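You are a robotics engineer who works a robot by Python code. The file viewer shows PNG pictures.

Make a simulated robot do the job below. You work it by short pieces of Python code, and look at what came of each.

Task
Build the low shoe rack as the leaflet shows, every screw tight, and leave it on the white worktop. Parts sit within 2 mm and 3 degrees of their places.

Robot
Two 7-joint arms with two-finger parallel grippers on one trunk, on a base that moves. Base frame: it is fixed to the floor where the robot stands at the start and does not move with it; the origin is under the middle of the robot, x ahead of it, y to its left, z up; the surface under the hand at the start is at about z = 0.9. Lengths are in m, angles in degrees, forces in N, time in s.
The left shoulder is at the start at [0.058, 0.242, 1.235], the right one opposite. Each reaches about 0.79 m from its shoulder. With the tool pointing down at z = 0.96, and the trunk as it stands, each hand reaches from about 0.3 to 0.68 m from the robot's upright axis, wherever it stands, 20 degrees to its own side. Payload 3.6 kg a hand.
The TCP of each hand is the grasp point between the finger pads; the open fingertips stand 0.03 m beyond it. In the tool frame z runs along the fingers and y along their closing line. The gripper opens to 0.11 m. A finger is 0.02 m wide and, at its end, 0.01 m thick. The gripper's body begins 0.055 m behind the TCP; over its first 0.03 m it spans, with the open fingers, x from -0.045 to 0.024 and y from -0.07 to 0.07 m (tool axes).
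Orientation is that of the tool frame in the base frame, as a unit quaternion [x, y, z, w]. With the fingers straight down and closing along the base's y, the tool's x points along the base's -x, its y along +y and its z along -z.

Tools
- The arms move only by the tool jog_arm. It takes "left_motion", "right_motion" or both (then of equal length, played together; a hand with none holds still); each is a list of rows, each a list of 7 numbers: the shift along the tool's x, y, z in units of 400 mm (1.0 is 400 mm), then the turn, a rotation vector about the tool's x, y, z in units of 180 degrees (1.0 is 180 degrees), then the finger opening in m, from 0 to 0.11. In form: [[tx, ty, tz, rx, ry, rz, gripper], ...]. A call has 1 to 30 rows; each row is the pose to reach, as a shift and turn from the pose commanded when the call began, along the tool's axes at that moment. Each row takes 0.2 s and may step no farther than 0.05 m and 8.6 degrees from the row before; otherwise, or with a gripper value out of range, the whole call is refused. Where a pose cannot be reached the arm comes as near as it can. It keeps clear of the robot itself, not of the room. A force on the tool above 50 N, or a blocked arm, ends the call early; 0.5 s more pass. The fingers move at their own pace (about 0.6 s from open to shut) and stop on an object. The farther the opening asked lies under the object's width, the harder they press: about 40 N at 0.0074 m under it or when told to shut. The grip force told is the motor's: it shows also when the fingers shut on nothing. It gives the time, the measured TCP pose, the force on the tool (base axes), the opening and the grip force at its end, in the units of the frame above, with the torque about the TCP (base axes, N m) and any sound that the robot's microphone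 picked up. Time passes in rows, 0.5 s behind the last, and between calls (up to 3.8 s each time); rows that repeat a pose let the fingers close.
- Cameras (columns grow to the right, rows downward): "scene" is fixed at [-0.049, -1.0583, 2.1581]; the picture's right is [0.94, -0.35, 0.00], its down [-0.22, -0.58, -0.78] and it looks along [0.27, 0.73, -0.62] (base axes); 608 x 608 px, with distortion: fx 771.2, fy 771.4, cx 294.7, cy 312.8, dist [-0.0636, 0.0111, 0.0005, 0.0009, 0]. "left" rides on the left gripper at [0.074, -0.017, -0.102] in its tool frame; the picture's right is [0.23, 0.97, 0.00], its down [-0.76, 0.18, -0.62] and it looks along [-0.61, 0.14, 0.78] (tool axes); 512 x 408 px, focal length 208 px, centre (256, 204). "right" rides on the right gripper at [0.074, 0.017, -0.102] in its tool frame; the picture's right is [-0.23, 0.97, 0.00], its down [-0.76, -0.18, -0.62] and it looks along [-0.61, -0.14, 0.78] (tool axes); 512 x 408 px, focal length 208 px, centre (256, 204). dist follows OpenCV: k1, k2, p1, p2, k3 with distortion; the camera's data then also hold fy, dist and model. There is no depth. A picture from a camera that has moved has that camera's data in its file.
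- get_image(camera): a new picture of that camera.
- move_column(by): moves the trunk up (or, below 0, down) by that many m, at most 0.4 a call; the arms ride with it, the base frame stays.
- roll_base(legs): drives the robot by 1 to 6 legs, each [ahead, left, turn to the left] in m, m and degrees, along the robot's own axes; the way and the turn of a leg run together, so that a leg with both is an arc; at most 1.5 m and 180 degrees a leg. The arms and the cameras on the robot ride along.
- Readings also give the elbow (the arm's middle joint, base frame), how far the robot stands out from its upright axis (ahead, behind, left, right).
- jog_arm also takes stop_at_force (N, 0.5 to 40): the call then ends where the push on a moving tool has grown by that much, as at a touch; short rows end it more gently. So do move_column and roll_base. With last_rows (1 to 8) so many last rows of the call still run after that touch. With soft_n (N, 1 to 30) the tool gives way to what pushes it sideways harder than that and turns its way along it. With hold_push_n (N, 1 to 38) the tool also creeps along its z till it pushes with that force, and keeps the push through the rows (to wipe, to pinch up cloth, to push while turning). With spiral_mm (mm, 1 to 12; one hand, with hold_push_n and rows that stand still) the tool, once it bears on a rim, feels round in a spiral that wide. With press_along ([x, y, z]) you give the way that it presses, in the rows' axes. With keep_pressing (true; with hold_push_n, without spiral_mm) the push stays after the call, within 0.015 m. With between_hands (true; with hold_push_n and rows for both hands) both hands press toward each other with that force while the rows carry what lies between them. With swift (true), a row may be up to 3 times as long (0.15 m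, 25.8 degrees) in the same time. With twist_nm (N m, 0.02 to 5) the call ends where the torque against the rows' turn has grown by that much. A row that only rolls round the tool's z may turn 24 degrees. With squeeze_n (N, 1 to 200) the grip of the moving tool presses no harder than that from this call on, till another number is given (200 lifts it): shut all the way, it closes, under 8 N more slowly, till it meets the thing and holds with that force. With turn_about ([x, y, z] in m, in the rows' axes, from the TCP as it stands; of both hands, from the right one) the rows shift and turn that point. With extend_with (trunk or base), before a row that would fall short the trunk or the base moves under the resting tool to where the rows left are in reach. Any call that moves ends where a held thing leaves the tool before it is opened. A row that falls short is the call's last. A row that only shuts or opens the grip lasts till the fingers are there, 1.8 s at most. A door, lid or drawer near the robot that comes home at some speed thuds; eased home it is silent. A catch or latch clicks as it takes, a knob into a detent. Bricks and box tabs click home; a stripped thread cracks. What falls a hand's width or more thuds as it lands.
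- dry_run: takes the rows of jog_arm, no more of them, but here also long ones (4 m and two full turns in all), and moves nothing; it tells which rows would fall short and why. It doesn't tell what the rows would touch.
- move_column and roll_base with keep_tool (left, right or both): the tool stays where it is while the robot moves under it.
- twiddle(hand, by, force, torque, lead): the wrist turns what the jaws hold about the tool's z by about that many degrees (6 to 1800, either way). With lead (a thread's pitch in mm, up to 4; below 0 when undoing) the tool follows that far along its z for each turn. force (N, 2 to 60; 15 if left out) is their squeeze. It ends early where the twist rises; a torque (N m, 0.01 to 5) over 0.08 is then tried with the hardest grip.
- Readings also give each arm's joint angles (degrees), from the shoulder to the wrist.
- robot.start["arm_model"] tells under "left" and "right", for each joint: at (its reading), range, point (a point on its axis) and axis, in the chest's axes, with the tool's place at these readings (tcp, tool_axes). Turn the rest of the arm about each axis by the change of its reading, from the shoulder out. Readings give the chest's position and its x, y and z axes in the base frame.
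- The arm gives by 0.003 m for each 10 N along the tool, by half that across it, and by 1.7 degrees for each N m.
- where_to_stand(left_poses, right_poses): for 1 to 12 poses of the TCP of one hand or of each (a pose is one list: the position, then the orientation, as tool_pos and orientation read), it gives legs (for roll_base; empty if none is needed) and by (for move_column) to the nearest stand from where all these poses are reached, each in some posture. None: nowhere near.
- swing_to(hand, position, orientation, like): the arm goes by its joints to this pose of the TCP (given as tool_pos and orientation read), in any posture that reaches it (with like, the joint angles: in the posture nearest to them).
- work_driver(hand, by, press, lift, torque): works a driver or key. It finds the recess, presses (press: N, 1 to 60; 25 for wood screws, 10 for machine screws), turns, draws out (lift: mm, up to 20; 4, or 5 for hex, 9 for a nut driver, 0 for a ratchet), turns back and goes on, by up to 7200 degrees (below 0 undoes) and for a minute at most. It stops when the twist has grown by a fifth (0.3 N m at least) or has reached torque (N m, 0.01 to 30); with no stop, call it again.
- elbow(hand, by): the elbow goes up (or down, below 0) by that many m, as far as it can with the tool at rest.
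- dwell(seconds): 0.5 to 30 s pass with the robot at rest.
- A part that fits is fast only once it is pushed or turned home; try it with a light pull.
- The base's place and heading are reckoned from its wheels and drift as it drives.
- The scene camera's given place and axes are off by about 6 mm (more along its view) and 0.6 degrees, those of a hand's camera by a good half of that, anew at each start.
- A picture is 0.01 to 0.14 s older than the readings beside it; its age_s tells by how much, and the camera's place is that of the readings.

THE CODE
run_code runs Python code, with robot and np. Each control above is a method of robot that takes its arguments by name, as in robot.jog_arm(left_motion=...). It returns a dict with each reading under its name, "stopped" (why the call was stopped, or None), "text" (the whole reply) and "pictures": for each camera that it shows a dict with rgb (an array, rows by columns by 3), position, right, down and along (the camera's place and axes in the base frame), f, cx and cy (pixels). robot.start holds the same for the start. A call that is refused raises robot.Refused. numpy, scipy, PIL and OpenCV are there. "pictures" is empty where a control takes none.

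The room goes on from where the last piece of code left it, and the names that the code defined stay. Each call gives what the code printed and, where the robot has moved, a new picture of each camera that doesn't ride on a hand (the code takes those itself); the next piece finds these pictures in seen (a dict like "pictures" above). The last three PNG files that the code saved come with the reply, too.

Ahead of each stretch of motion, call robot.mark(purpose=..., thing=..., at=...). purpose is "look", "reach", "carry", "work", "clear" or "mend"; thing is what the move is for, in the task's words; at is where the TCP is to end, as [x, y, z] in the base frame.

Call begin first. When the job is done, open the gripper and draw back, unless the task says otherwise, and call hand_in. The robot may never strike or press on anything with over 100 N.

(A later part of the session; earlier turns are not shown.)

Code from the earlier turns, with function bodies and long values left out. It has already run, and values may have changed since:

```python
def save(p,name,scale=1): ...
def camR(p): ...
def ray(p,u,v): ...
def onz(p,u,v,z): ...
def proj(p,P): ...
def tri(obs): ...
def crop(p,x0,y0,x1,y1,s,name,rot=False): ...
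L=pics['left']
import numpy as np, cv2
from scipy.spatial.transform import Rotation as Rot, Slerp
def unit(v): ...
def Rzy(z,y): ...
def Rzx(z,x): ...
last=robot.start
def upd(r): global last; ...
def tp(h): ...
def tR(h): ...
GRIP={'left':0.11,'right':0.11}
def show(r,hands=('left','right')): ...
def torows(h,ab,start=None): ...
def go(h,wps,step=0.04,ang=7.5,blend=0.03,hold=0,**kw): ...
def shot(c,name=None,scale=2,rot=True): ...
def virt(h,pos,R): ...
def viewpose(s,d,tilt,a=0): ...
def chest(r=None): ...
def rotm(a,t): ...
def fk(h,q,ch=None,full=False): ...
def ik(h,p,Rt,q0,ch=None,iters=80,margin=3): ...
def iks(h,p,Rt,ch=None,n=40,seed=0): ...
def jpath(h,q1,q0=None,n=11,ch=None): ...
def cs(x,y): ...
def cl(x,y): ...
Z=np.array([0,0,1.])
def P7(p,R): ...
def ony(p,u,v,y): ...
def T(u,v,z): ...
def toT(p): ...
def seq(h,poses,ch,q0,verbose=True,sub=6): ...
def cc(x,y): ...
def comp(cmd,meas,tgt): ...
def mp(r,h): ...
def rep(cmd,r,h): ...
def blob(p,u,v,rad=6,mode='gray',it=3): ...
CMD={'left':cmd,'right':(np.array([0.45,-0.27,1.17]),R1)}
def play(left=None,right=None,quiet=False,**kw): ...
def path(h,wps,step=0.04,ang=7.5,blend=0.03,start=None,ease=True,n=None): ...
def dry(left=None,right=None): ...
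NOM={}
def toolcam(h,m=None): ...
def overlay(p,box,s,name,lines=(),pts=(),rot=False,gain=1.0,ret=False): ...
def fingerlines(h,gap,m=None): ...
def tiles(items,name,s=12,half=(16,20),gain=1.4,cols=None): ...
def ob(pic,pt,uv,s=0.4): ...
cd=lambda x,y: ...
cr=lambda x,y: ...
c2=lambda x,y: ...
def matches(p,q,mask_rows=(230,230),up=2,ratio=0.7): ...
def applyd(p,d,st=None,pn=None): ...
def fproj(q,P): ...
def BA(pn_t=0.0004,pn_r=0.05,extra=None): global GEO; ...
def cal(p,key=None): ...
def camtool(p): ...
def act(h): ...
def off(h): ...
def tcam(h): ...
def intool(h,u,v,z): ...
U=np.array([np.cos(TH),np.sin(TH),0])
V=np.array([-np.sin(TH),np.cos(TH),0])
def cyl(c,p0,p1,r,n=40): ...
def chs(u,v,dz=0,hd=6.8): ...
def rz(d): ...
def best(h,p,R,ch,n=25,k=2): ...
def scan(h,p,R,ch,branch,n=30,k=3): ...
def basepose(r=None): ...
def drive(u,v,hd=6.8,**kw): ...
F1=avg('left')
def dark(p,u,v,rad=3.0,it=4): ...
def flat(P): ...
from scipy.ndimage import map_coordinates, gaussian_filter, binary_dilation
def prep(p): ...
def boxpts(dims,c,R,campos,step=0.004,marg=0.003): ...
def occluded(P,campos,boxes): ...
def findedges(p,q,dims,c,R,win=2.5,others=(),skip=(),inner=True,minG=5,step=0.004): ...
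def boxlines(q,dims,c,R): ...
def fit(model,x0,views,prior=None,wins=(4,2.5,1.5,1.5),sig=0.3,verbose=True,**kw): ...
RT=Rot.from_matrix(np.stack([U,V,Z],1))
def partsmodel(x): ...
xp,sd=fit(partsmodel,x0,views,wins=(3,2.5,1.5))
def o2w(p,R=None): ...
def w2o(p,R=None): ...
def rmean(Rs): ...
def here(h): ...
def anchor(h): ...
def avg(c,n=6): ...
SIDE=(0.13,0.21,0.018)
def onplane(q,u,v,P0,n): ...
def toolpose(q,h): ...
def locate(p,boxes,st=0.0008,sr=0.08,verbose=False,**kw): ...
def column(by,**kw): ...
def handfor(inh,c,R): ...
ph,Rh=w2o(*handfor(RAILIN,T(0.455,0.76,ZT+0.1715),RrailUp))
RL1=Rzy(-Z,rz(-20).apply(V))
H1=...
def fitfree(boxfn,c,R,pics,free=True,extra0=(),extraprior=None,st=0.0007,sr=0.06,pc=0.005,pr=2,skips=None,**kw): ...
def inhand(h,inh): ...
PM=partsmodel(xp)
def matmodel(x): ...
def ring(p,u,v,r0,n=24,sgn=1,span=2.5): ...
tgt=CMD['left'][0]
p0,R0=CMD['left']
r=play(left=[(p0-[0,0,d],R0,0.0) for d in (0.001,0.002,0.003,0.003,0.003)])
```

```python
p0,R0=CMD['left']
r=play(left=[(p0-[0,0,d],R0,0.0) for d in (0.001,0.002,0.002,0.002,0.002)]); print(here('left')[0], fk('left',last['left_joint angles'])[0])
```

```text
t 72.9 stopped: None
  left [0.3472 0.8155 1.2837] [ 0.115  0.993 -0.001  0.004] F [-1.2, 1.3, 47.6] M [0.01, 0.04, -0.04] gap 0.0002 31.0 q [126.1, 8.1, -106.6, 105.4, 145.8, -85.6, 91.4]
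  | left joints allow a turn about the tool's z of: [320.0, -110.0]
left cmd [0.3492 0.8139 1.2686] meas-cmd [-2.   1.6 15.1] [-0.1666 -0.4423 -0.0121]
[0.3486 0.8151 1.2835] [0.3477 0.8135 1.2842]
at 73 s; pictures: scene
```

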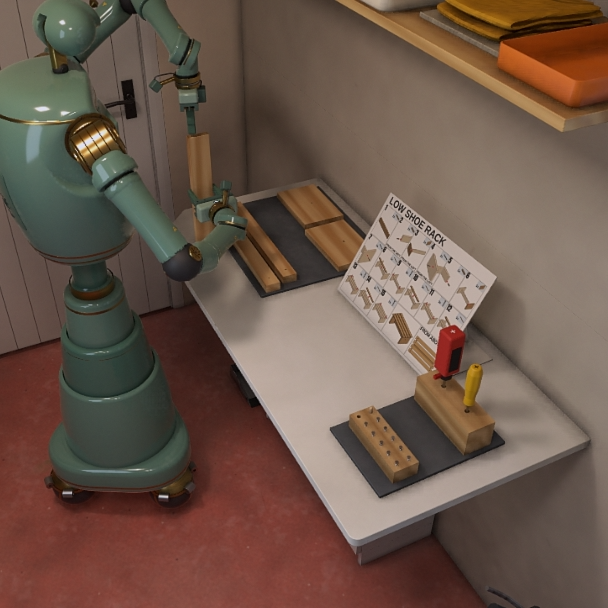

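```python
ZT=0.9015
def edgeline(p,q,P0,P1,n=20,win=5):
    im=prep(p)['_im']; out=[]
    for t in np.linspace(0,1,n):
        P=P0+(P1-P0)*t; uv=fproj(q,np.array([P,P+0.001*unit(P1-P0)])); tt=unit(uv[1]-uv[0]); nn=np.array([-tt[1],tt[0]])
        s=np.arange(-win,win,0.25); xy=uv[0]-0.5+s[:,None]*nn
        pr=np.array([map_coordinates(im[...,k],xy.T[::-1],order=1) for k in range(3)]).T; g=np.linalg.norm(pr[4:]-pr[:-4],axis=1); w=np.clip(g-0.7*g.max(),0,None)
        out.append(onz(q,*(uv[0]+nn*(w*s[2:-2]).sum()/w.sum()),P0[2]))
    return toT(np.array(out))
print('table left edge',edgeline(F1,cal(F1,'F1'),T(0.5,0.95,ZT),T(0.88,0.945,ZT),6))
print(edgeline(L,cal(L,'L'),T(0.64,0.953,ZT),T(0.85,0.95,ZT),4))
print('mat left edge',edgeline(F1,cal(F1,'F1'),T(0.52,0.902,0.909),T(0.72,0.895,0.909),4))
print('front',edgeline(H1,cal(H1),T(0.332,0.45,ZT),T(0.335,0.8,ZT),4),[toT(onz(cal(H1),*uv,ZT)) for uv in ((253,19),(306,76))])
def chs(u,v,dz=0,hd=6.8):
    pit=np.radians(6.1-30.5*dz); Rz=rz(hd).as_matrix()
    return T(u,v,0)+Rz@np.array([0.039-0.186*dz,0,1.237+dz]),Rz@Rot.from_rotvec([0,pit,0]).as_matrix()
print(chs(0.111,0.783,0.14,7.7)[0],last['chest position'])
for dz in (-0.08,-0.13):
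    ch=chs(0.109,0.776,dz,7.7); print(dz)
    for tilt,yaw in ((35,0),(45,0)):
        zt=rz(yaw).apply(unit(-Z+np.tan(np.radians(tilt))*U)); R=Rzy(zt,rz(yaw).apply(V))
        for u,v in ((0.807,0.715),(0.70,0.858)):
            print(' P2',tilt,u,v,scan('left',T(u,v,0.927)-R.apply([0.01,0,0.03]),R,ch,-1,k=1))
    for br in (1,-1): print(' P3',scan('left',T(0.678,0.987,0.918),Rzx(-V,U),ch,br,k=2))
    print(' pre',scan('left',T(0.60,1.03,0.918),Rzx(-V,U),ch,1,k=1))
    print(' hold',scan('right',T(0.5,0.58,1.135),Rzx(V,Z),ch,1,k=1))
```

```text
table left edge [[0.4992 0.9585 0.9015]
 [0.5752 0.9583 0.9015]
 [0.6514 0.9578 0.9015]
 [0.7276 0.9565 0.9015]
 [0.8038 0.9548 0.9015]
 [0.8799 0.9536 0.9015]]
[[0.6408 0.9543 0.9015]
 [0.7109 0.9534 0.9015]
 [0.7807 0.952  0.9015]
 [0.8502 0.9503 0.9015]]
mat left edge [[0.5194 0.906  0.909 ]
 [0.5862 0.9033 0.909 ]
 [0.6528 0.9018 0.909 ]
 [0.7198 0.8972 0.909 ]]
front [[0.332  0.45   0.9015]
 [0.3344 0.5662 0.9015]
 [0.3357 0.6831 0.9015]
 [0.3383 0.8    0.9015]] [array([0.3413, 0.8455, 0.9015]), array([0.459 , 0.9585, 0.9015])]
[0.0304 0.7924 1.377 ] [0.0257, 0.791, 1.3772]
-0.08
 P2 35 0.807 0.715 3 [ 101  -19 -117   29  105  -66   74] el[0.47 0.9  1.15]
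 P2 35 0.7 0.858 27 [ 116   19 -120   98   84  -69  110] el[0.47 1.1  1.23]
 P2 45 0.807 0.715 12 [  98  -11 -106   48   75  -69   93] el[0.48 0.94 1.14]
 P2 45 0.7 0.858 38 [  65   21  -62  105   57 -112   99] el[0.44 1.11 1.  ]
 P3 44 [ 53  27 -29  46 -87 111 -42] el[0.39 1.15 0.97] || 44 [ 62  35 -61  46 -55 101 -47] el[0.4  1.18 1.01]
 P3 17 [  52    8   22   46  139 -146 -122] el[0.41 1.07 0.95] || 7 [  54    4   31   46  138 -157 -114] el[0.42 1.06 0.95]
 pre 68 [ 48  51 -52  71 -52  94 -43] el[0.32 1.25 1.  ]
 hold 22 [ 40  76 -28 121 -32  61 -95] el[0.26 0.24 1.09]
-0.13
 P2 35 0.807 0.715 6 [ 112  -17 -121   38  113  -68   77] el[0.48 0.91 1.15]
 P2 35 0.7 0.858 24 [ 127   18 -123  101   92  -67  108] el[0.46 1.1  1.23]
 P2 45 0.807 0.715 13 [ 108   -9 -109   54   84  -71   96] el[0.49 0.95 1.14]
 P2 45 0.7 0.858 35 [ 114   24 -109  109   76  -85  120] el[0.47 1.13 1.17]
 P3 58 [ 64  42 -58  61 -52  93 -36] el[0.39 1.21 0.97] || 58 [ 59  39 -47  61 -61  96 -33] el[0.39 1.2  0.95]
 P3 18 [  50   10   14   60  145 -139 -114] el[0.41 1.08 0.89] || 10 [  52    5   25   60  146 -153 -104] el[0.41 1.06 0.89]
 pre 63 [ 55  59 -59  81 -42  87 -38] el[0.32 1.28 0.99]
 hold 21 [ 60  81 -41 123 -25  60 -91] el[0.26 0.23 1.08]
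at 73 s; pictures: none, as the robot has not moved
```

```python
p0,R0=CMD['left']
robot.mark(purpose='clear',thing='dowel',at=(p0+[0,0,0.04]).tolist())
play(left=[(p0+[0,0,d],R0,g) for d,g in ((0.008,0),(0.018,0.0),(0.028,0.03),(0.034,0.04))],quiet=True)
H9=avg('left'); overlay(H9,(225,115,295,205),11,'a.png',gain=1.4); print(here('left')[0])
zt=rz(-20).apply(unit(-Z+np.tan(np.radians(42))*U)); Rdrag=Rzy(zt,rz(-20).apply(V))
robot.mark(purpose='reach',thing='side panel',at=w2o(T(0.79,0.73,0.95)).tolist())
p0=CMD['left'][0]
a=path('left',[(p0+[0,0,0.025]+0.03*V,R0),(w2o(T(0.66,0.86,1.30)),Rdrag,0.04)],step=0.03)
pr=CMD['right'][0]
b=[(pr+[0,0,d],Rh,0.0) for d in (0.002,0.004,0.006)]
b+=path('right',[(pr+[0,0,0.035]-0.02*V,Rh),(w2o(T(0.47,0.58,1.125)),Rh)],start=(b[-1][0],Rh),step=0.03)
r=dry(left=a,right=b)
if 'every row' in r['text']:
    play(left=a,right=b)
    column(-0.22,keep_tool='right')
    J1=avg('left'); save(J1,'b.png',2)
```

```text
[0.3496 0.814  1.2973]
every row is in reach
t 78.1 stopped: None
  left [0.5511 0.9425 1.2976] [ 0.108  0.928 -0.037  0.355] F [-0.2, 0.4, 0.4] M [0.01, 0.0, 0.02] gap 0.0399 0.0 q [113.4, 31.0, -106.3, 102.5, 88.8, -65.9, 78.4]
  right [0.3997 0.641  1.1254] [ 0.47   0.529  0.467 -0.529] F [0.6, 0.5, -1.6] M [-0.04, 0.0, 0.01] gap 0.0599 39.8 q [19.9, 60.0, -43.5, 98.9, -44.2, 71.6, -127.0]
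  | left joints allow a turn about the tool's z of: [250.0, -90.0]
  | right joints allow a turn about the tool's z of: [340.0, -50.0]
left cmd [0.5543 0.9399 1.3   ] meas-cmd [-3.2439  2.5826 -2.4   ] [0.4887 0.0755 0.0996]
right cmd [0.399  0.6393 1.125 ] meas-cmd [0.6947 1.6985 0.4   ] [-0.0617 -0.0307  0.0263]
t 82.0 stopped: None
  left [0.5534 0.9421 1.0767] [ 0.108  0.928 -0.037  0.355] F [-0.4, -0.2, 0.6] M [0.02, -0.01, -0.03] gap 0.0399 0.0 q [109.2, 35.5, -88.9, 114.3, 87.4, -85.4, 88.0]
  right [0.4    0.6411 1.1255] [ 0.471  0.529  0.467 -0.529] F [0.3, -0.7, -2.2] M [-0.01, 0.0, 0.0] gap 0.0599 40.1 q [32.1, 87.0, -26.6, 129.0, -19.1, 57.2, -107.1]
[0.0798, 0.7979, 1.1585] [0.9758, 0.132, -0.1743] [-0.27, 0.493]
left cmd [0.5543 0.9399 1.08  ] meas-cmd [-0.9439  2.1826 -3.3   ] [0.4887 0.0755 0.0996]
right cmd [0.399  0.6393 1.125 ] meas-cmd [0.9947 1.7985 0.5   ] [-0.1224  0.0229 -0.0343]
at 82 s; pictures: scene, a.png, b.png
```

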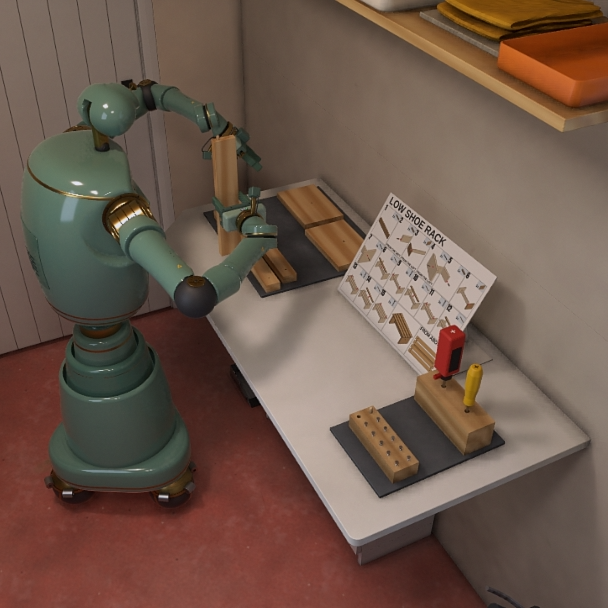

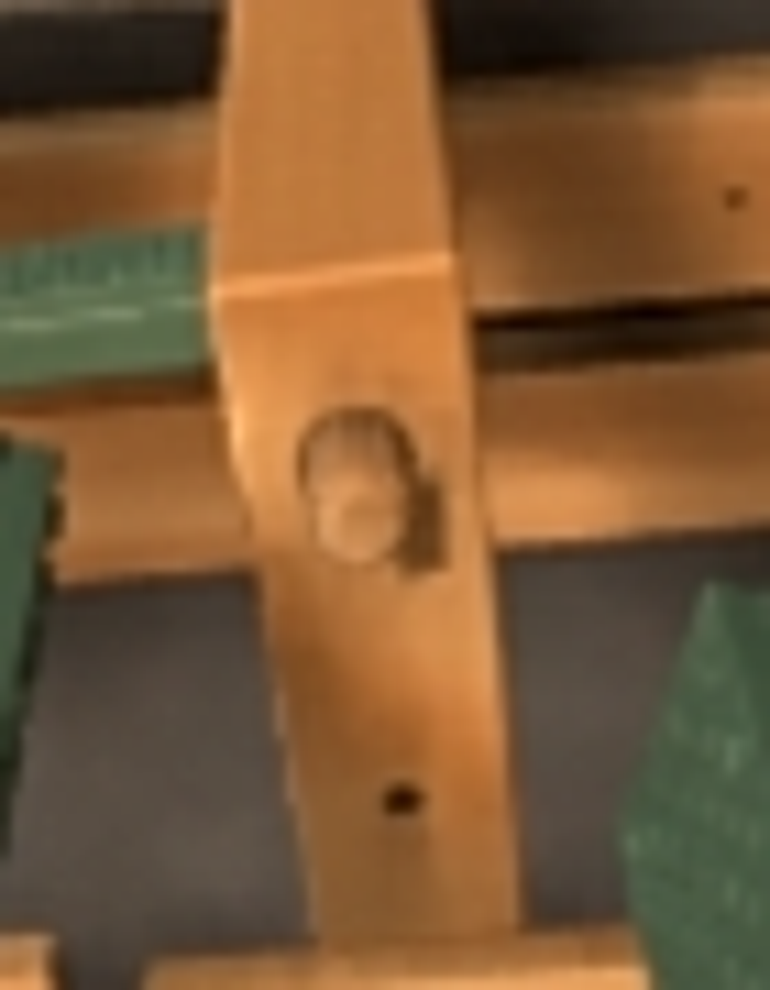

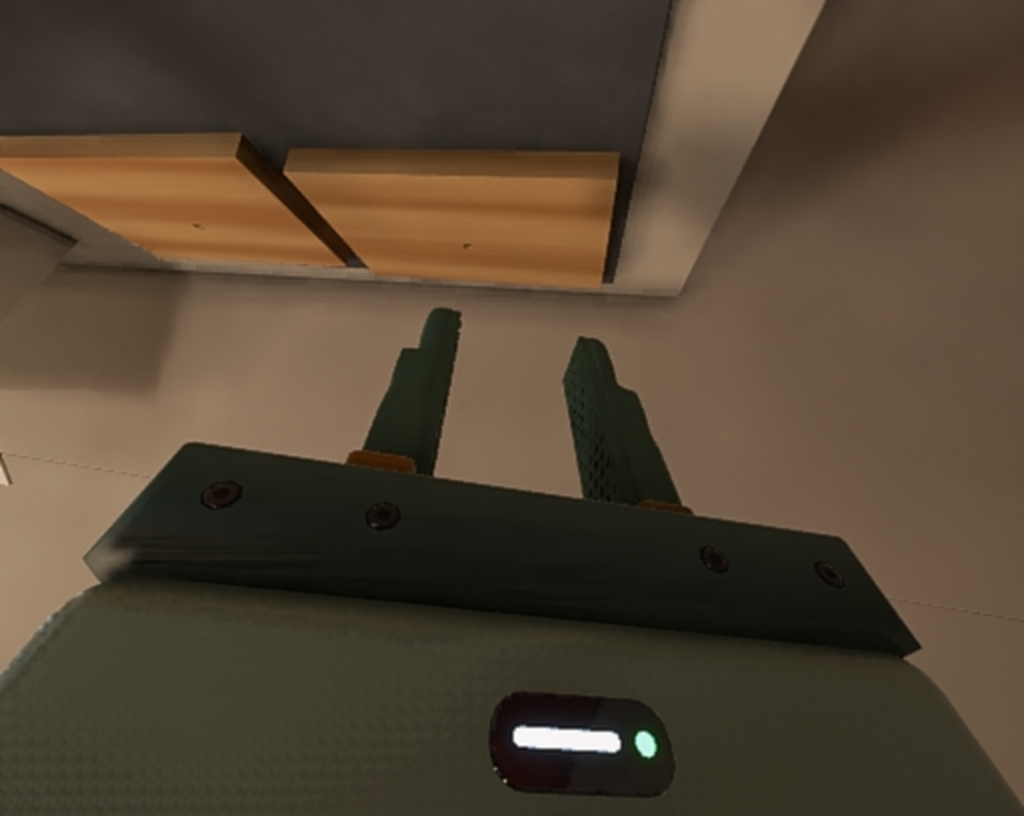

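```python
anchor('left')
tipoff=Rdrag.apply([0.01,0,0.03])
cA=w2o(T(0.807,0.724,0.927))-tipoff
a=path('left',[(cA+[0,0,0.045]+0.03*V-0.02*U,Rdrag),(cA+[0,0,0.006],Rdrag)],step=0.03)
endA=w2o(T(0.70,0.872,0.927))-tipoff
r=dry(left=a+path('left',[(endA,Rdrag)],start=(cA,Rdrag)))
if 'every row' in r['text']:
    play(left=a)
    J2=avg('left'); q=locate(J2,PM[1:3],st=0.002); pw,Rw=toolpose(q,'left'); print('tip',toT(pw+Rw.apply([0.01,0,0.03])))
    overlay(J2,(0,0,512,260),3,'a.png',[l for b in PM[1:3] for l in boxlines(q,*b)],rot=True)
```

```text
every row is in reach
t 84.2 stopped: None
  left [0.7031 0.8251 0.9627] [ 0.107  0.927 -0.042  0.356] F [-0.1, -0.7, 0.0] M [-0.02, -0.02, 0.0] gap 0.0399 0.0 q [93.8, 1.4, -89.6, 60.5, 72.2, -65.5, 66.3]
  | left joints allow a turn about the tool's z of: [240.0, -110.0]
left cmd [0.7042 0.8253 0.962 ] meas-cmd [-1.0715 -0.159   0.7143] [-0.1004 -0.0054 -0.0056]
  pose fix [-0.2912 -2.3332  1.2377] [-0.036   0.0081 -0.0689]
tip [0.8063 0.7221 0.9337]
at 84 s; pictures: scene, a.png
```

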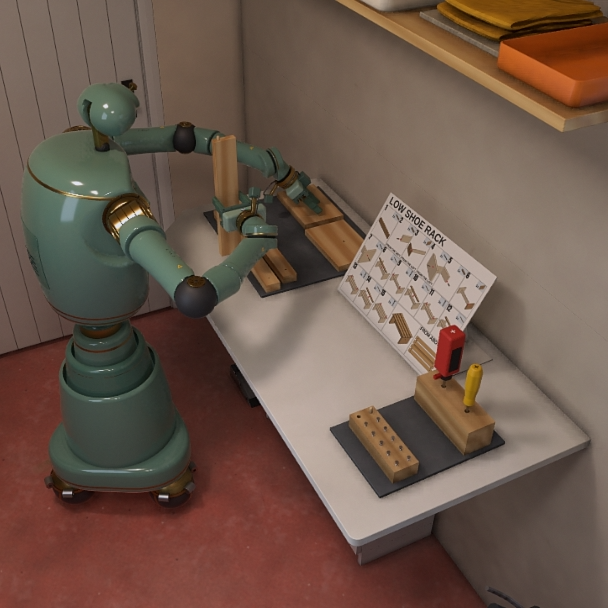

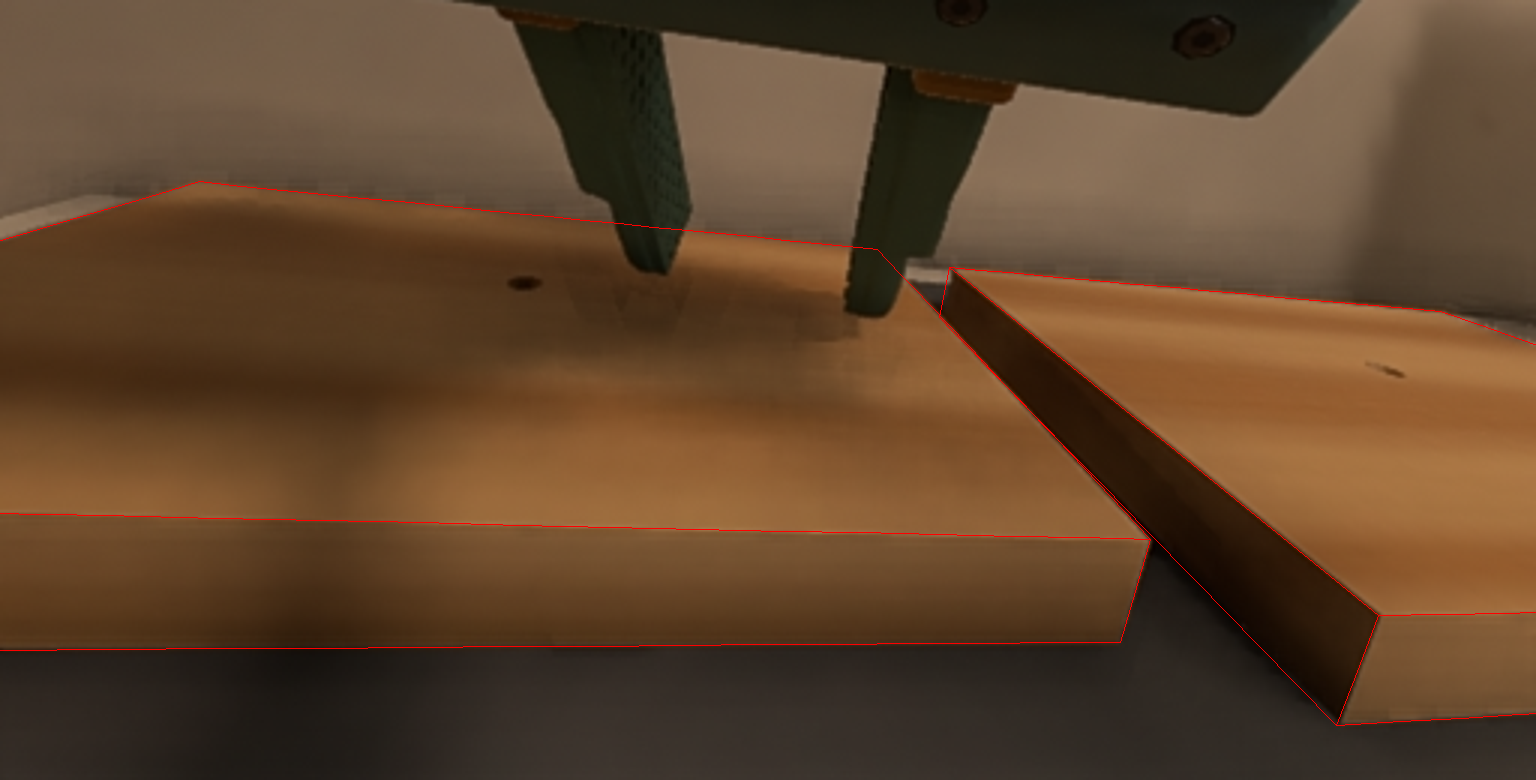

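```python
p0=CMD['left'][0]; dvec=endA-cA; dvec[2]=0
down=Rdrag.inv().apply([0,0,-1.]).tolist()
robot.mark(purpose='work',thing='side panel',at=endA.tolist())
p1=p0-[0,0,0.0065]
a=[(p0-[0,0,0.004],Rdrag,0.04)]+[(p1,Rdrag,0.04)]*4+[(p1+dvec*t,Rdrag,0.04) for t in (0.03,0.08,0.14,0.20,0.26,0.30)]
try:
    r=play(left=a,hold_push_n=12,press_along=down)
except robot.Refused as e: print('refused',e)
def fitflat(p,dims,u,v,a,z,others=(),wins=(12,8,5,3,2,1.5),**kw):
    q=cal(p)
    x,sd=fit(lambda x:[(dims,T(x[0],x[1],z),RT*Rot.from_rotvec([0,0,x[2]]))]+list(others),[u,v,a],[(p,q,[0])],wins=wins,**kw)
    print('  fit',x[:2],np.degrees(x[2]),'sd',sd*1000); return x,(dims,T(x[0],x[1],z),RT*Rot.from_rotvec([0,0,x[2]]))
J3=avg('left'); mv=toT(here('left')[0]-p0)
x,bx=fitflat(J3,SIDE,xp[12]+mv[0],xp[13]+mv[1],xp[14],0.9182); print(mv,x[:2]-xp[12:14])
overlay(J3,(0,0,512,260),3,'a.png',boxlines(cal(J3),*bx),rot=True)
```

```text
CMD reset to measured
t 86.8 stopped: None
  left [0.6661 0.8635 0.9551] [ 0.109  0.924 -0.044  0.364] F [3.7, -4.0, 12.2] M [-0.01, -0.32, -0.06] gap 0.0392 0.0 q [92.4, 13.2, -90.1, 79.1, 67.5, -68.7, 74.9]
  | left joints allow a turn about the tool's z of: [260.0, -140.0]
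left cmd [0.6661 0.8635 0.9551] meas-cmd [0. 0. 0.] [0. 0. 0.]
  view 0 box 0 e1:28:-0.13 e3:14:+0.84 e4:37:-0.03 e5:35:+0.19 e7:42:-0.16 e8:4:+0.02
  fit [0.7824 0.815 ] -3.298536712109385 sd [0.0685 0.0888 1.3299]
[-0.0326  0.0421 -0.006 ] [-0.0273  0.0404]
at 87 s; pictures: scene, a.png
```

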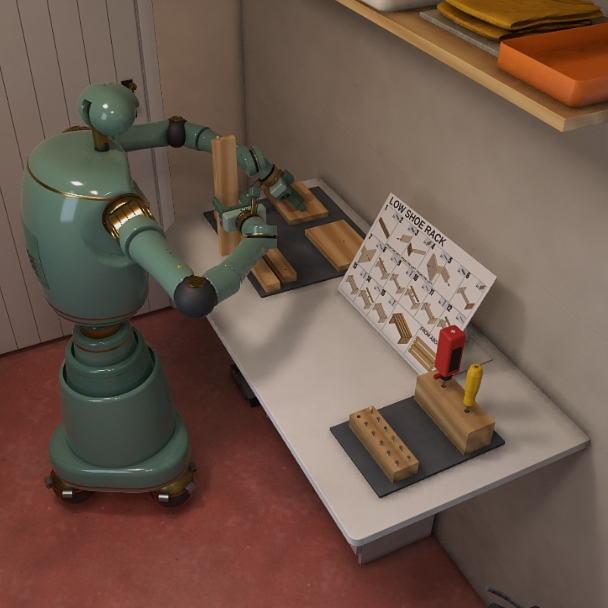

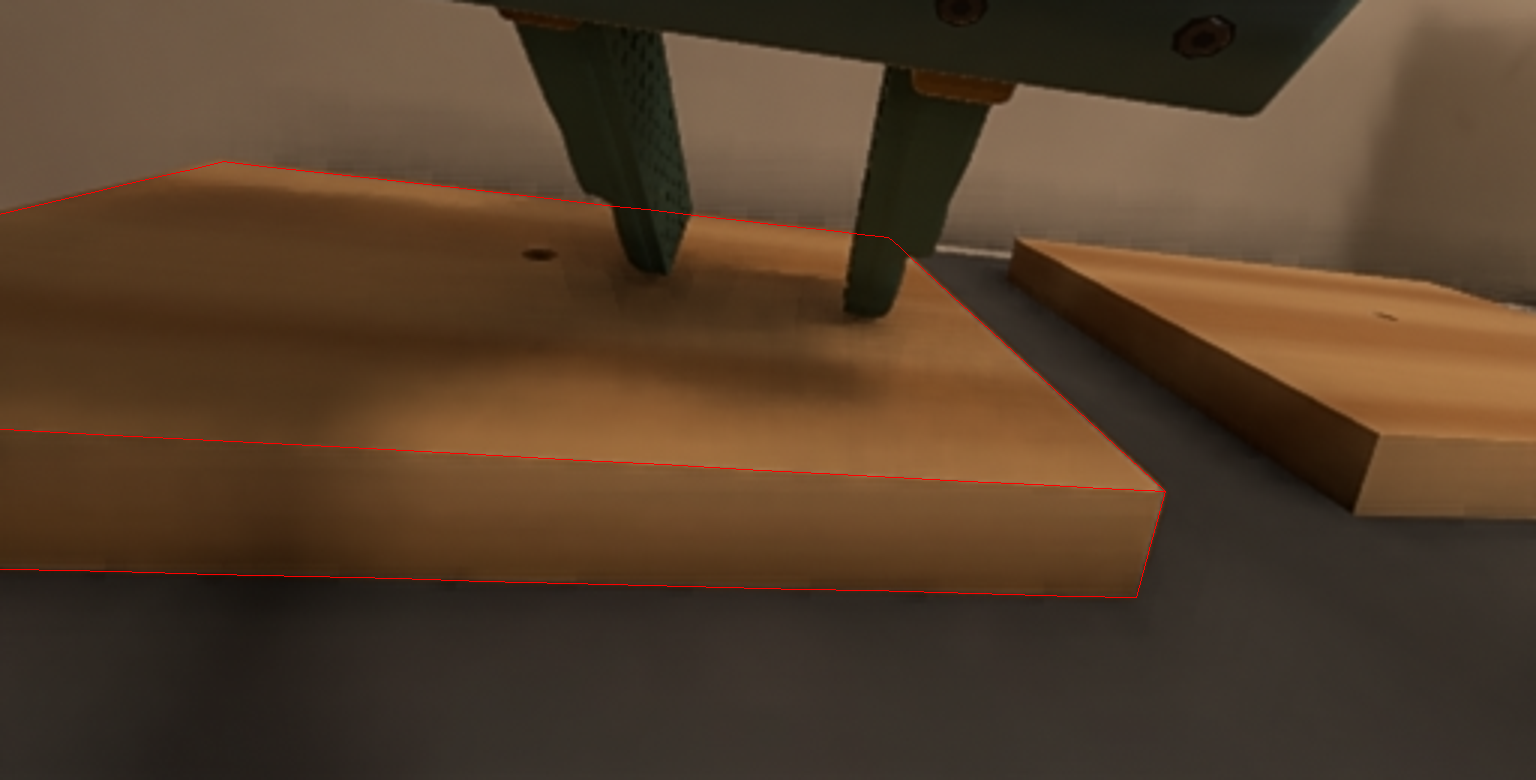

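```python
def play(left=None,right=None,quiet=False,**kw):
    ab={h:list(a) for h,a in (('left',left),('right',right)) if a is not None}
    N=max(len(a) for a in ab.values())
    for h in ab: ab[h]=ab[h]+[ab[h][-1]]*(N-len(ab[h]))
    i=0; k=int(np.ceil(N/30)); m=int(np.ceil(N/k))
    while i<N:
        args={h+'_motion':torows(h,ab[h][i:i+m],CMD[h]) for h in ab}
        r=upd(robot.jog_arm(**args,**kw))
        for h in ab:
            e=ab[h][min(i+m,N)-1]; GRIP[h]=e[2]; R_old=CMD[h][1]; CMD[h]=(e[0],e[1])
            if r['stopped'] or 'hold_push_n' in kw:
                p_,R_=here(h); same=np.degrees((R_old.inv()*e[1]).magnitude())<0.5
                CMD[h]=(p_-0.00031*np.array(r[h+'_wrist_force']),e[1] if (same or not r['stopped']) else R_); print('  CMD re-estimated')
        i+=m
        if r['stopped']: break
    if not quiet:
        show(r,list(ab))
        for h in ab: rep(CMD[h],r,h)
    return r
CMD['left']=(here('left')[0]-0.00031*np.array(last['left_wrist_force']),Rdrag)
p0=CMD['left'][0]; Rn=rz(2.5)*Rdrag
cpt=p0+tipoff; ctr=w2o(T(x[0],x[1]-0.001,0)); ctr[2]=cpt[2]
goal=w2o(T(0.70,0.921,0)); goal[2]=cpt[2]
newc=goal-rz(2.5).apply(ctr-cpt); pe=newc-Rn.apply([0.01,0,0.03])
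a=path('left',[(pe,Rn,0.04)],step=0.012)
r=play(left=a,hold_push_n=12,press_along=down)
J4=avg('left'); x,bxA=fitflat(J4,SIDE,0.70,0.921,np.radians(-1),0.9182)
overlay(J4,(0,0,512,260),3,'a.png',boxlines(cal(J4),*bxA),rot=True); S8=avg('scene'); overlay(S8,(220,160,340,240),10,'b.png',boxlines(cal(S8),*bxA))
```

```text
CMD re-estimated
t 89.8 stopped: None
  left [0.5736 0.9594 0.9561] [ 0.089  0.926 -0.037  0.364] F [2.9, -2.0, 11.7] M [0.05, -0.26, -0.07] gap 0.0395 0.0 q [90.8, 36.8, -90.1, 110.7, 64.6, -76.6, 86.7]
  | left joints allow a turn about the tool's z of: [290.0, -90.0]
left cmd [0.5732 0.9597 0.952 ] meas-cmd [ 0.3898 -0.2603  4.1071] [-0.3874 -0.8819 -0.3623]
  view 0 box 0 e1:27:-0.01 e4:25:-0.24 e5:28:+0.58 e7:30:+0.85 e8:1:+0.18
  fit [0.7007 0.9215] -3.1052521378165507 sd [0.064  0.1153 1.5866]
at 90 s; pictures: scene, a.png, b.png
```

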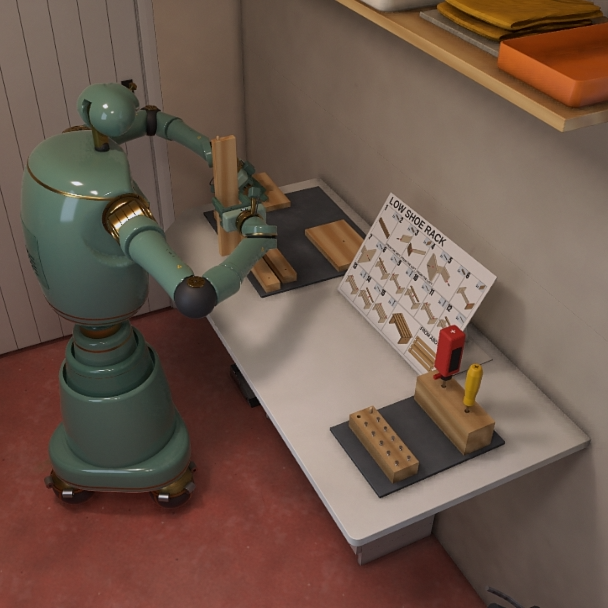

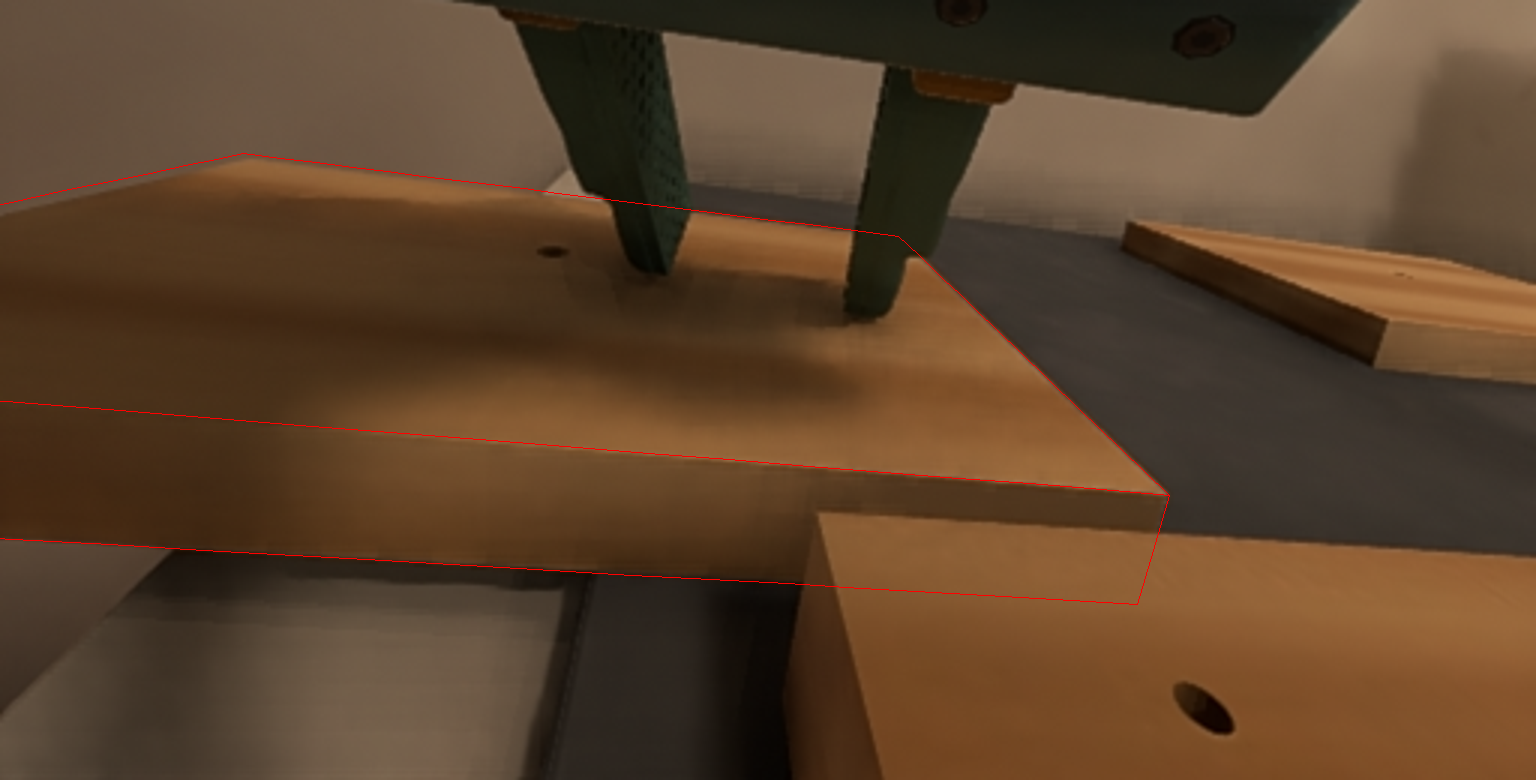

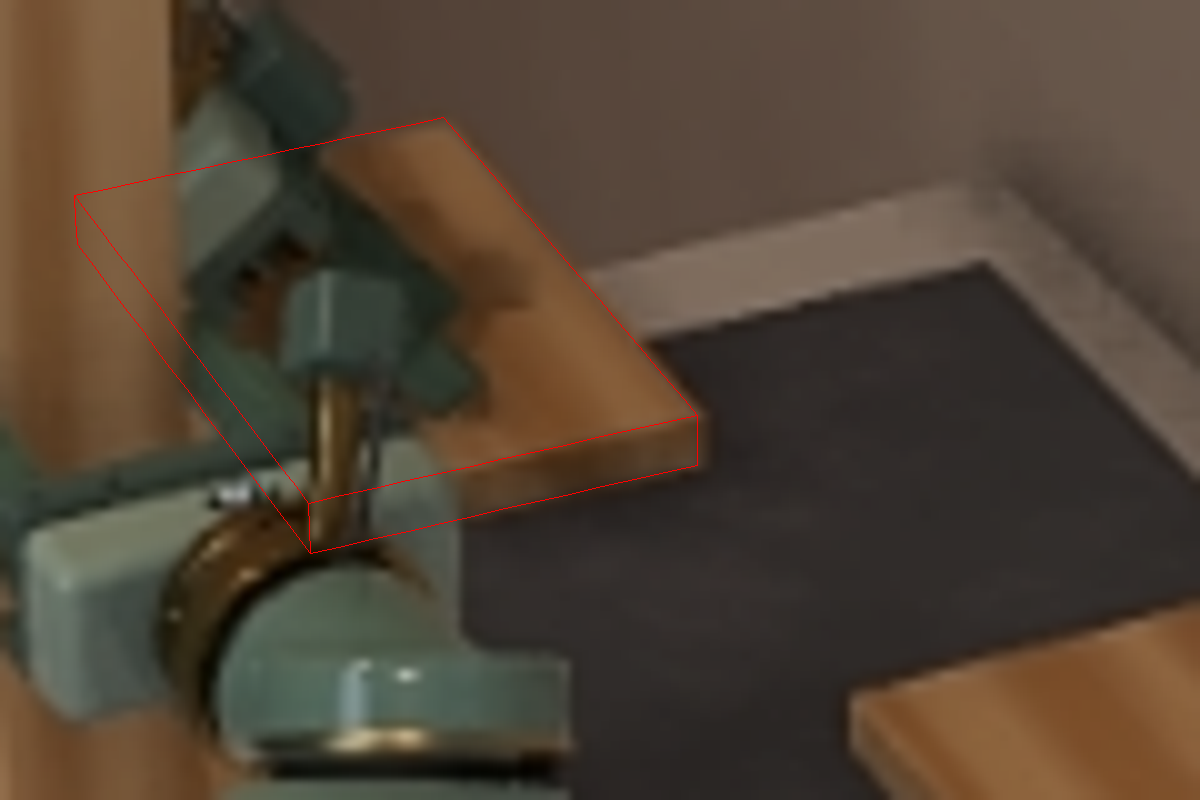

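```python
p0,R0=CMD['left']
robot.mark(purpose='clear',thing='side panel',at=(p0+[0,0,0.1]).tolist())
a=[(p0+[0,0,d],R0,0.04) for d in (0.002,0.004,0.006,0.009,0.012,0.016,0.022)]
a+=path('left',[(p0+[0,0,0.06]+0.01*V,R0),(p0+[0,0,0.12]+0.06*V-0.02*U,R0,0.07)],start=(a[-1][0],R0),step=0.03)
play(left=a)
J5=avg('left'); S9=avg('scene')
tilt=np.radians(-6); Rt_=bxA[2]*Rot.from_rotvec([tilt,0,0])
cA_,RA_,ex,Q=fitfree(lambda c,R,e:[(SIDE,c,R)],bxA[1]-[0,0,0.0025],Rt_,[J5,S9],wins=(6,4,3,2,1.5),st=0.0015,pr=4)
print(toT(cA_),toT(RA_.as_matrix().T))
overlay(J5,(0,0,512,260),3,'a.png',boxlines(Q[0],SIDE,cA_,RA_),rot=True); overlay(S9,(220,160,340,240),10,'b.png',boxlines(Q[1],SIDE,cA_,RA_))
def jpath(h,q1,q0=None,n=11,ch=None):
    q0=np.array(last[h+'_joint angles'] if q0 is None else q0)
    for t in np.linspace(0,1,n):
        x,R,pts,_=fk(h,q0+(np.array(q1)-q0)*t,ch,True); print(round(t,2),'tip',toT(x+0.03*R[:,2]),'z',toT(R[:,2]),'cam',toT(x+R@NOM[h][0]),'wr',toT(pts[5]),'el',toT(pts[3]))
```

```text
t 92.5 stopped: None
  left [0.5471 1.0202 1.0684] [ 0.087  0.929 -0.037  0.359] F [0.1, -0.8, -0.1] M [0.01, -0.05, -0.02] gap 0.0697 0.0 q [103.3, 48.7, -83.4, 118.0, 86.8, -83.7, 79.4]
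  | left joints allow a turn about the tool's z of: [250.0, -90.0]
left cmd [0.5462 1.0169 1.072 ] meas-cmd [ 0.8533  3.3299 -3.5929] [-0.4075 -0.2186 -0.1383]
  view 0 box 0 e1:28:-0.01 e3:24:-0.02 e7:52:-0.01
  view 1 box 0 e0:22:-0.03 e1:23:+0.00 e3:22:-0.10 e4:10:-0.26 e5:5:+0.07 e7:48:+0.06 e8:2:+0.14 e9:4:+0.42 e10:4:+0.03
 shift(uvz) [ 0.5174  0.6328 -1.677 ] rot [-2.3506  0.1056  0.1256] extra [] sd [1.44 1.4  1.32] [0.16 0.29 0.21]
   pn [ 0.38 -0.12  0.11] [-0.009 -0.002  0.006]
   pn [-0.81  0.1   0.04] [0.003 0.003 0.004]
[0.7012 0.9222 0.914 ] [[ 0.9986 -0.052   0.0003]
 [ 0.0515  0.9881 -0.1453]
 [ 0.0072  0.1451  0.9894]]
at 92 s; pictures: scene, a.png, b.png
```

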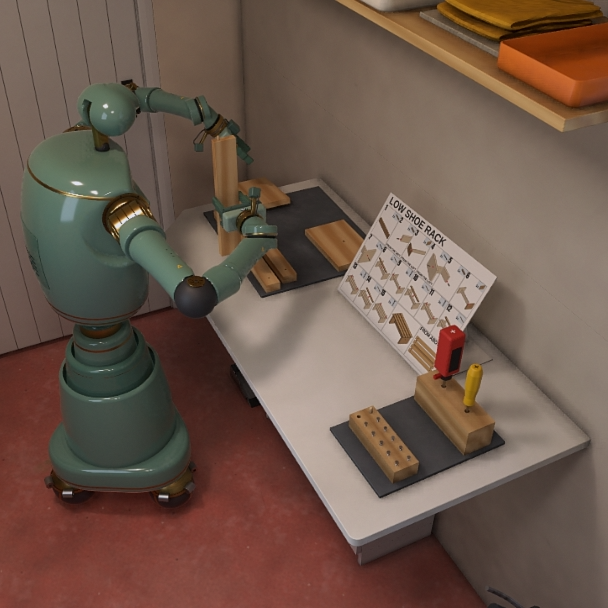

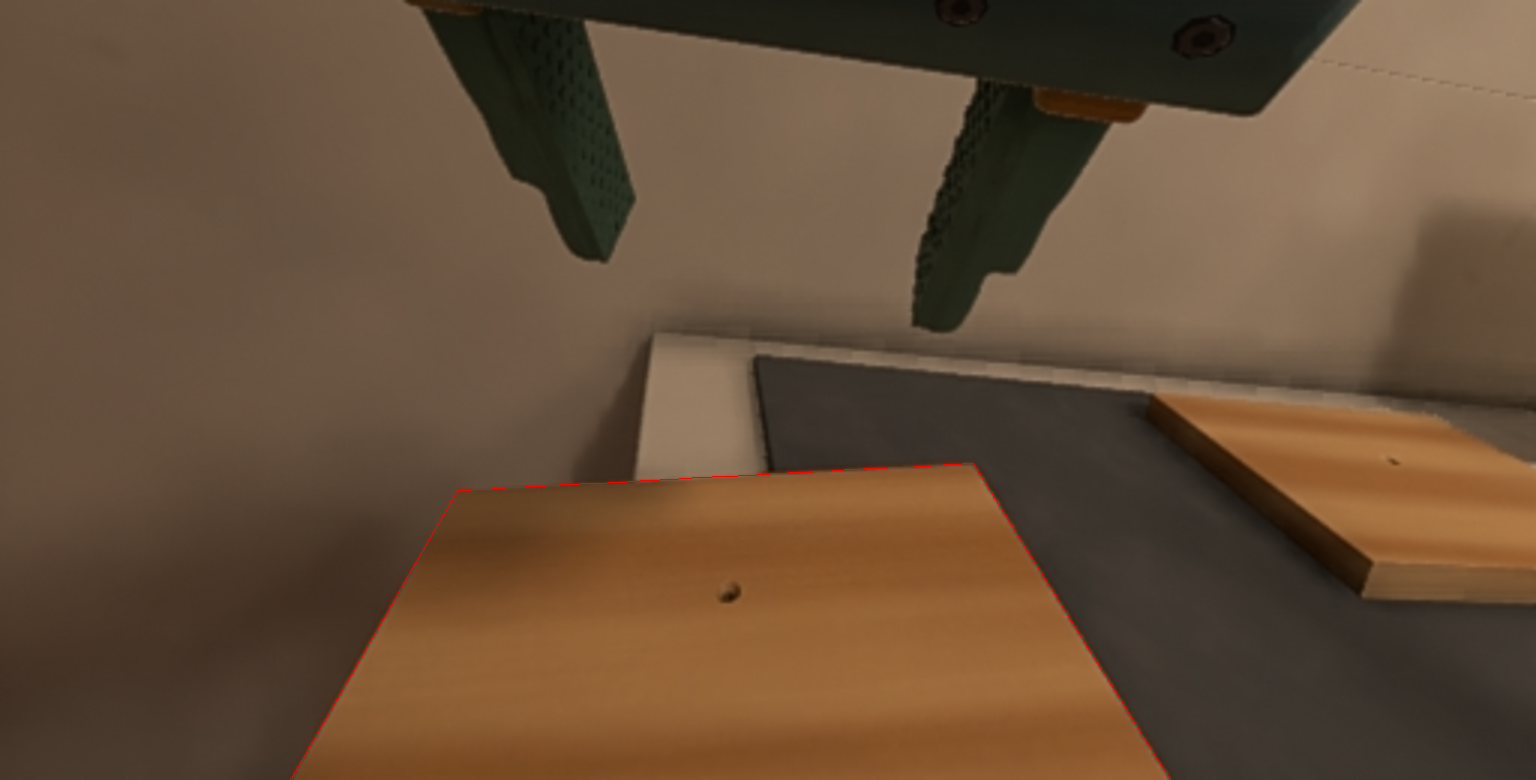

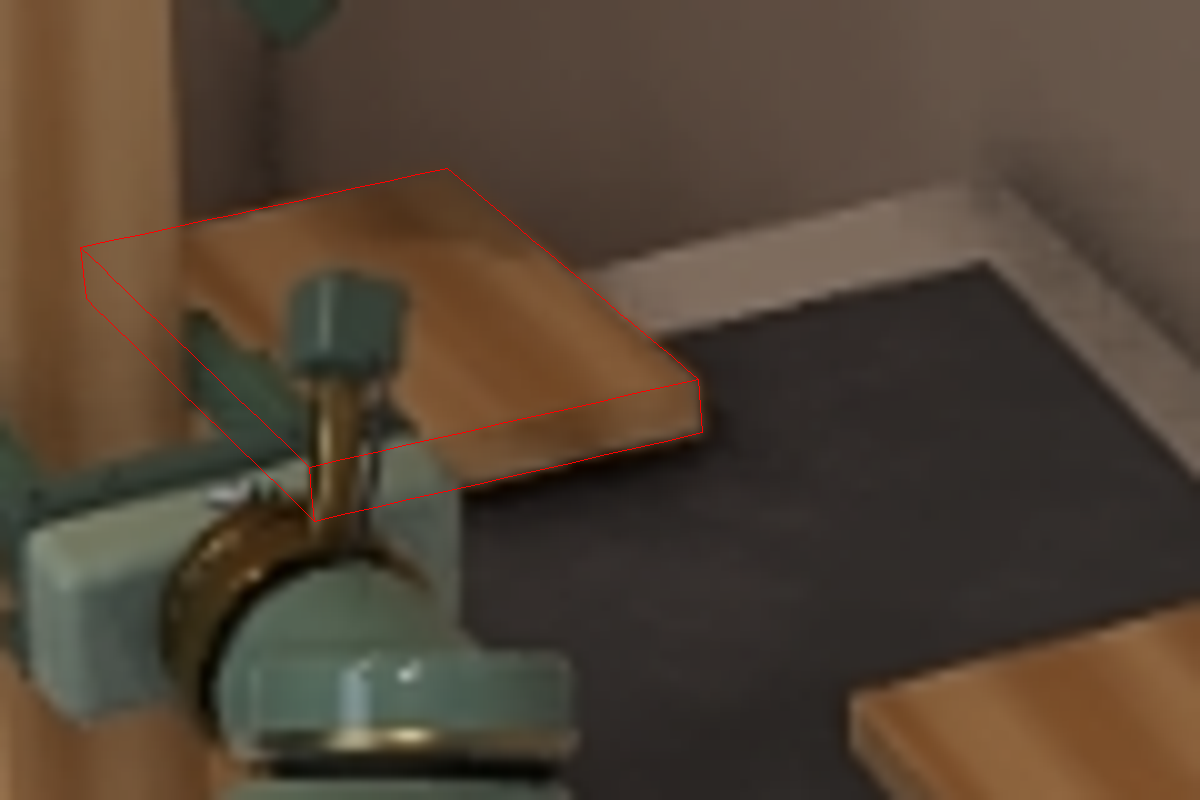

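```python
hx=onplane(Q[0],*ring(J5,512-729/3,260-593/3,3.5)[0],cA_+RA_.apply([0,0,0.009]),RA_.apply([0,0,1])); print('screw hole in side',RA_.inv().apply(hx-cA_)*1000)
def sidegrip(c,R,depth=0.062):
    Rg=Rzx(R.apply([0,-1,0]),R.apply([1,0,0])); return c+R.apply([-0.022,0.105-depth+0.03,0]),Rg
pgA,RgA=w2o(*sidegrip(cA_,RA_)); print(toT(o2w(pgA)))
ch=chest()
print(scan('left',pgA,RgA,ch,1,k=3))
pre=pgA-0.07*U+0.10*V+[0,0,0.01]; Rpre=rz(22)*RgA
s=[x for x in iks('left',pre,Rpre,ch,40) if x[1][5]>0 and x[1][4]<0]
for m,q,e in s[:6]: print(round(m),np.round(q),toT(e))
qpre=s[0][1]; jpath('left',qpre)
```

```text
screw hole in side [ 8.9642 -1.4138  9.    ]
[0.683  0.9954 0.9034]
19 [ 63  22 -36  21 -91 132 -67] el[0.44 1.13 0.99] || 19 [ 67  25 -65  21 -62 128 -69] el[0.44 1.13 1.  ] || 19 [ 67  25 -70  21 -58 127 -69] el[0.44 1.14 1.01]
70 [ 31.  53. -32.  72. -42.  86. -44.] [0.2789 1.2662 0.9774]
70 [ 26.  47. -19.  72. -55.  89. -39.] [0.2735 1.2479 0.9526]
70 [ 34.  56. -40.  72. -35.  85. -48.] [0.2839 1.2742 0.9915]
70 [ 32.  54. -34.  72. -40.  85. -45.] [0.2803 1.2686 0.9814]
67 [ 25.  44. -13.  72. -61.  92. -37.] [0.2724 1.2376 0.9414]
65 [ 24.  42.  -9.  72. -66.  94. -35.] [0.2725 1.2292 0.9333]
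0.0 tip [0.6837 0.9411 1.0467] z [ 0.6391 -0.209  -0.7402] cam [0.5423 0.9688 1.0951] wr [0.5432 0.9871 1.2096] el [0.4133 1.243  1.1716]
0.1 tip [0.7256 0.9258 1.0616] z [ 0.7248 -0.3576 -0.5889] cam [0.5822 0.9725 1.081 ] wr [0.5661 1.0045 1.1912] el [0.4117 1.245  1.1455]
0.2 tip [0.7616 0.9251 1.0804] z [ 0.795  -0.4562 -0.3999] cam [0.6225 0.9848 1.0659] wr [0.5867 1.0254 1.1684] el [0.407  1.2471 1.1199]
0.3 tip [0.7871 0.9365 1.097 ] z [ 0.8336 -0.5147 -0.2008] cam [0.6601 1.0056 1.05  ] wr [0.6037 1.0497 1.1412] el [0.3992 1.2493 1.0953]
0.4 tip [0.7996 0.9554 1.1061] z [ 0.8329 -0.5532 -0.0174] cam [0.6917 1.0338 1.0333] wr [0.6163 1.077  1.11  ] el [0.3885 1.2516 1.0721]
0.5 tip [0.7984 0.9767 1.1038] z [ 0.7949 -0.5927  0.1296] cam [0.7141 1.067  1.0152] wr [0.6235 1.1071 1.0753] el [0.3753 1.2539 1.0506]
0.6 tip [0.7844 0.997  1.0878] z [ 0.7279 -0.6472  0.2265] cam [0.7253 1.102  0.9952] wr [0.6243 1.1393 1.038 ] el [0.3596 1.2563 1.031 ]
0.7 tip [0.7592 1.0152 1.058 ] z [ 0.6417 -0.7188  0.2674] cam [0.7243 1.1359 0.9723] wr [0.618  1.1734 0.9992] el [0.3418 1.2587 1.0137]
0.8 tip [0.7237 1.0328 1.0163] z [ 0.5433 -0.7994  0.2564] cam [0.7112 1.1668 0.9456] wr [0.6041 1.2086 0.9599] el [0.3222 1.2612 0.9989]
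0.9 tip [0.6785 1.052  0.9674] z [ 0.4362 -0.8755  0.208 ] cam [0.6868 1.1945 0.9151] wr [0.5825 1.2446 0.9217] el [0.3011 1.2637 0.9867]
1.0 tip [0.6243 1.075  0.9178] z [ 0.3233 -0.9351  0.1451] cam [0.6519 1.2201 0.8821] wr [0.5531 1.2807 0.8859] el [0.2789 1.2662 0.9774]
at 92 s; pictures: none, as the robot has not moved
```

```python
def swing(h,p,R,q):
    r=upd(robot.swing_to(hand=h,position=[float(x) for x in p],orientation=[float(x) for x in R.as_quat()],like=[float(x) for x in q]))
    CMD[h]=(np.array(p),R); show(r,[h]); rep(CMD[h],r,h); return r
RflatA=RT*rz(-3.0); cflatA=T(0.7010,0.9218,0.9182)
pgA,RgA=w2o(*sidegrip(cflatA,RflatA))
pre=pgA-0.06*U+0.105*V+[0,0,-0.003]; Rpre=rz(20)*RgA
qpre,e=ik('left',pre,Rpre,[40,56,-50,70,-30,80,-48]); print(qpre,e); print(scan('left',pgA,RgA,chest(),1,k=1))
robot.mark(purpose='reach',thing='side panel',at=pgA.tolist())
swing('left',pre,Rpre,qpre)
J6=avg('left'); q=cal(J6); overlay(J6,(0,0,512,260),3,'a.png',boxlines(q,SIDE,cA_,RA_))
```

```text
[ 44.6006  60.2241 -52.2363  71.3376 -35.6231  82.2872 -44.6799] 9.199664251509548e-05
38 [ 66  34 -63  41 -59 110 -52] el[0.42 1.18 1.01]
t 96.0 stopped: None
  left [0.489  1.1738 0.914 ] [0.693 0.145 0.145 0.691] F [0.3, -0.6, 0.1] M [-0.02, 0.02, -0.01] gap 0.0697 0.0 q [44.6, 60.6, -52.2, 72.2, -35.4, 81.7, -44.2]
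left cmd [0.4889 1.1747 0.9152] meas-cmd [ 0.1405 -0.8796 -1.2   ] [ 0.1586  0.0335 -0.1639]
at 96 s; pictures: scene, a.png
```

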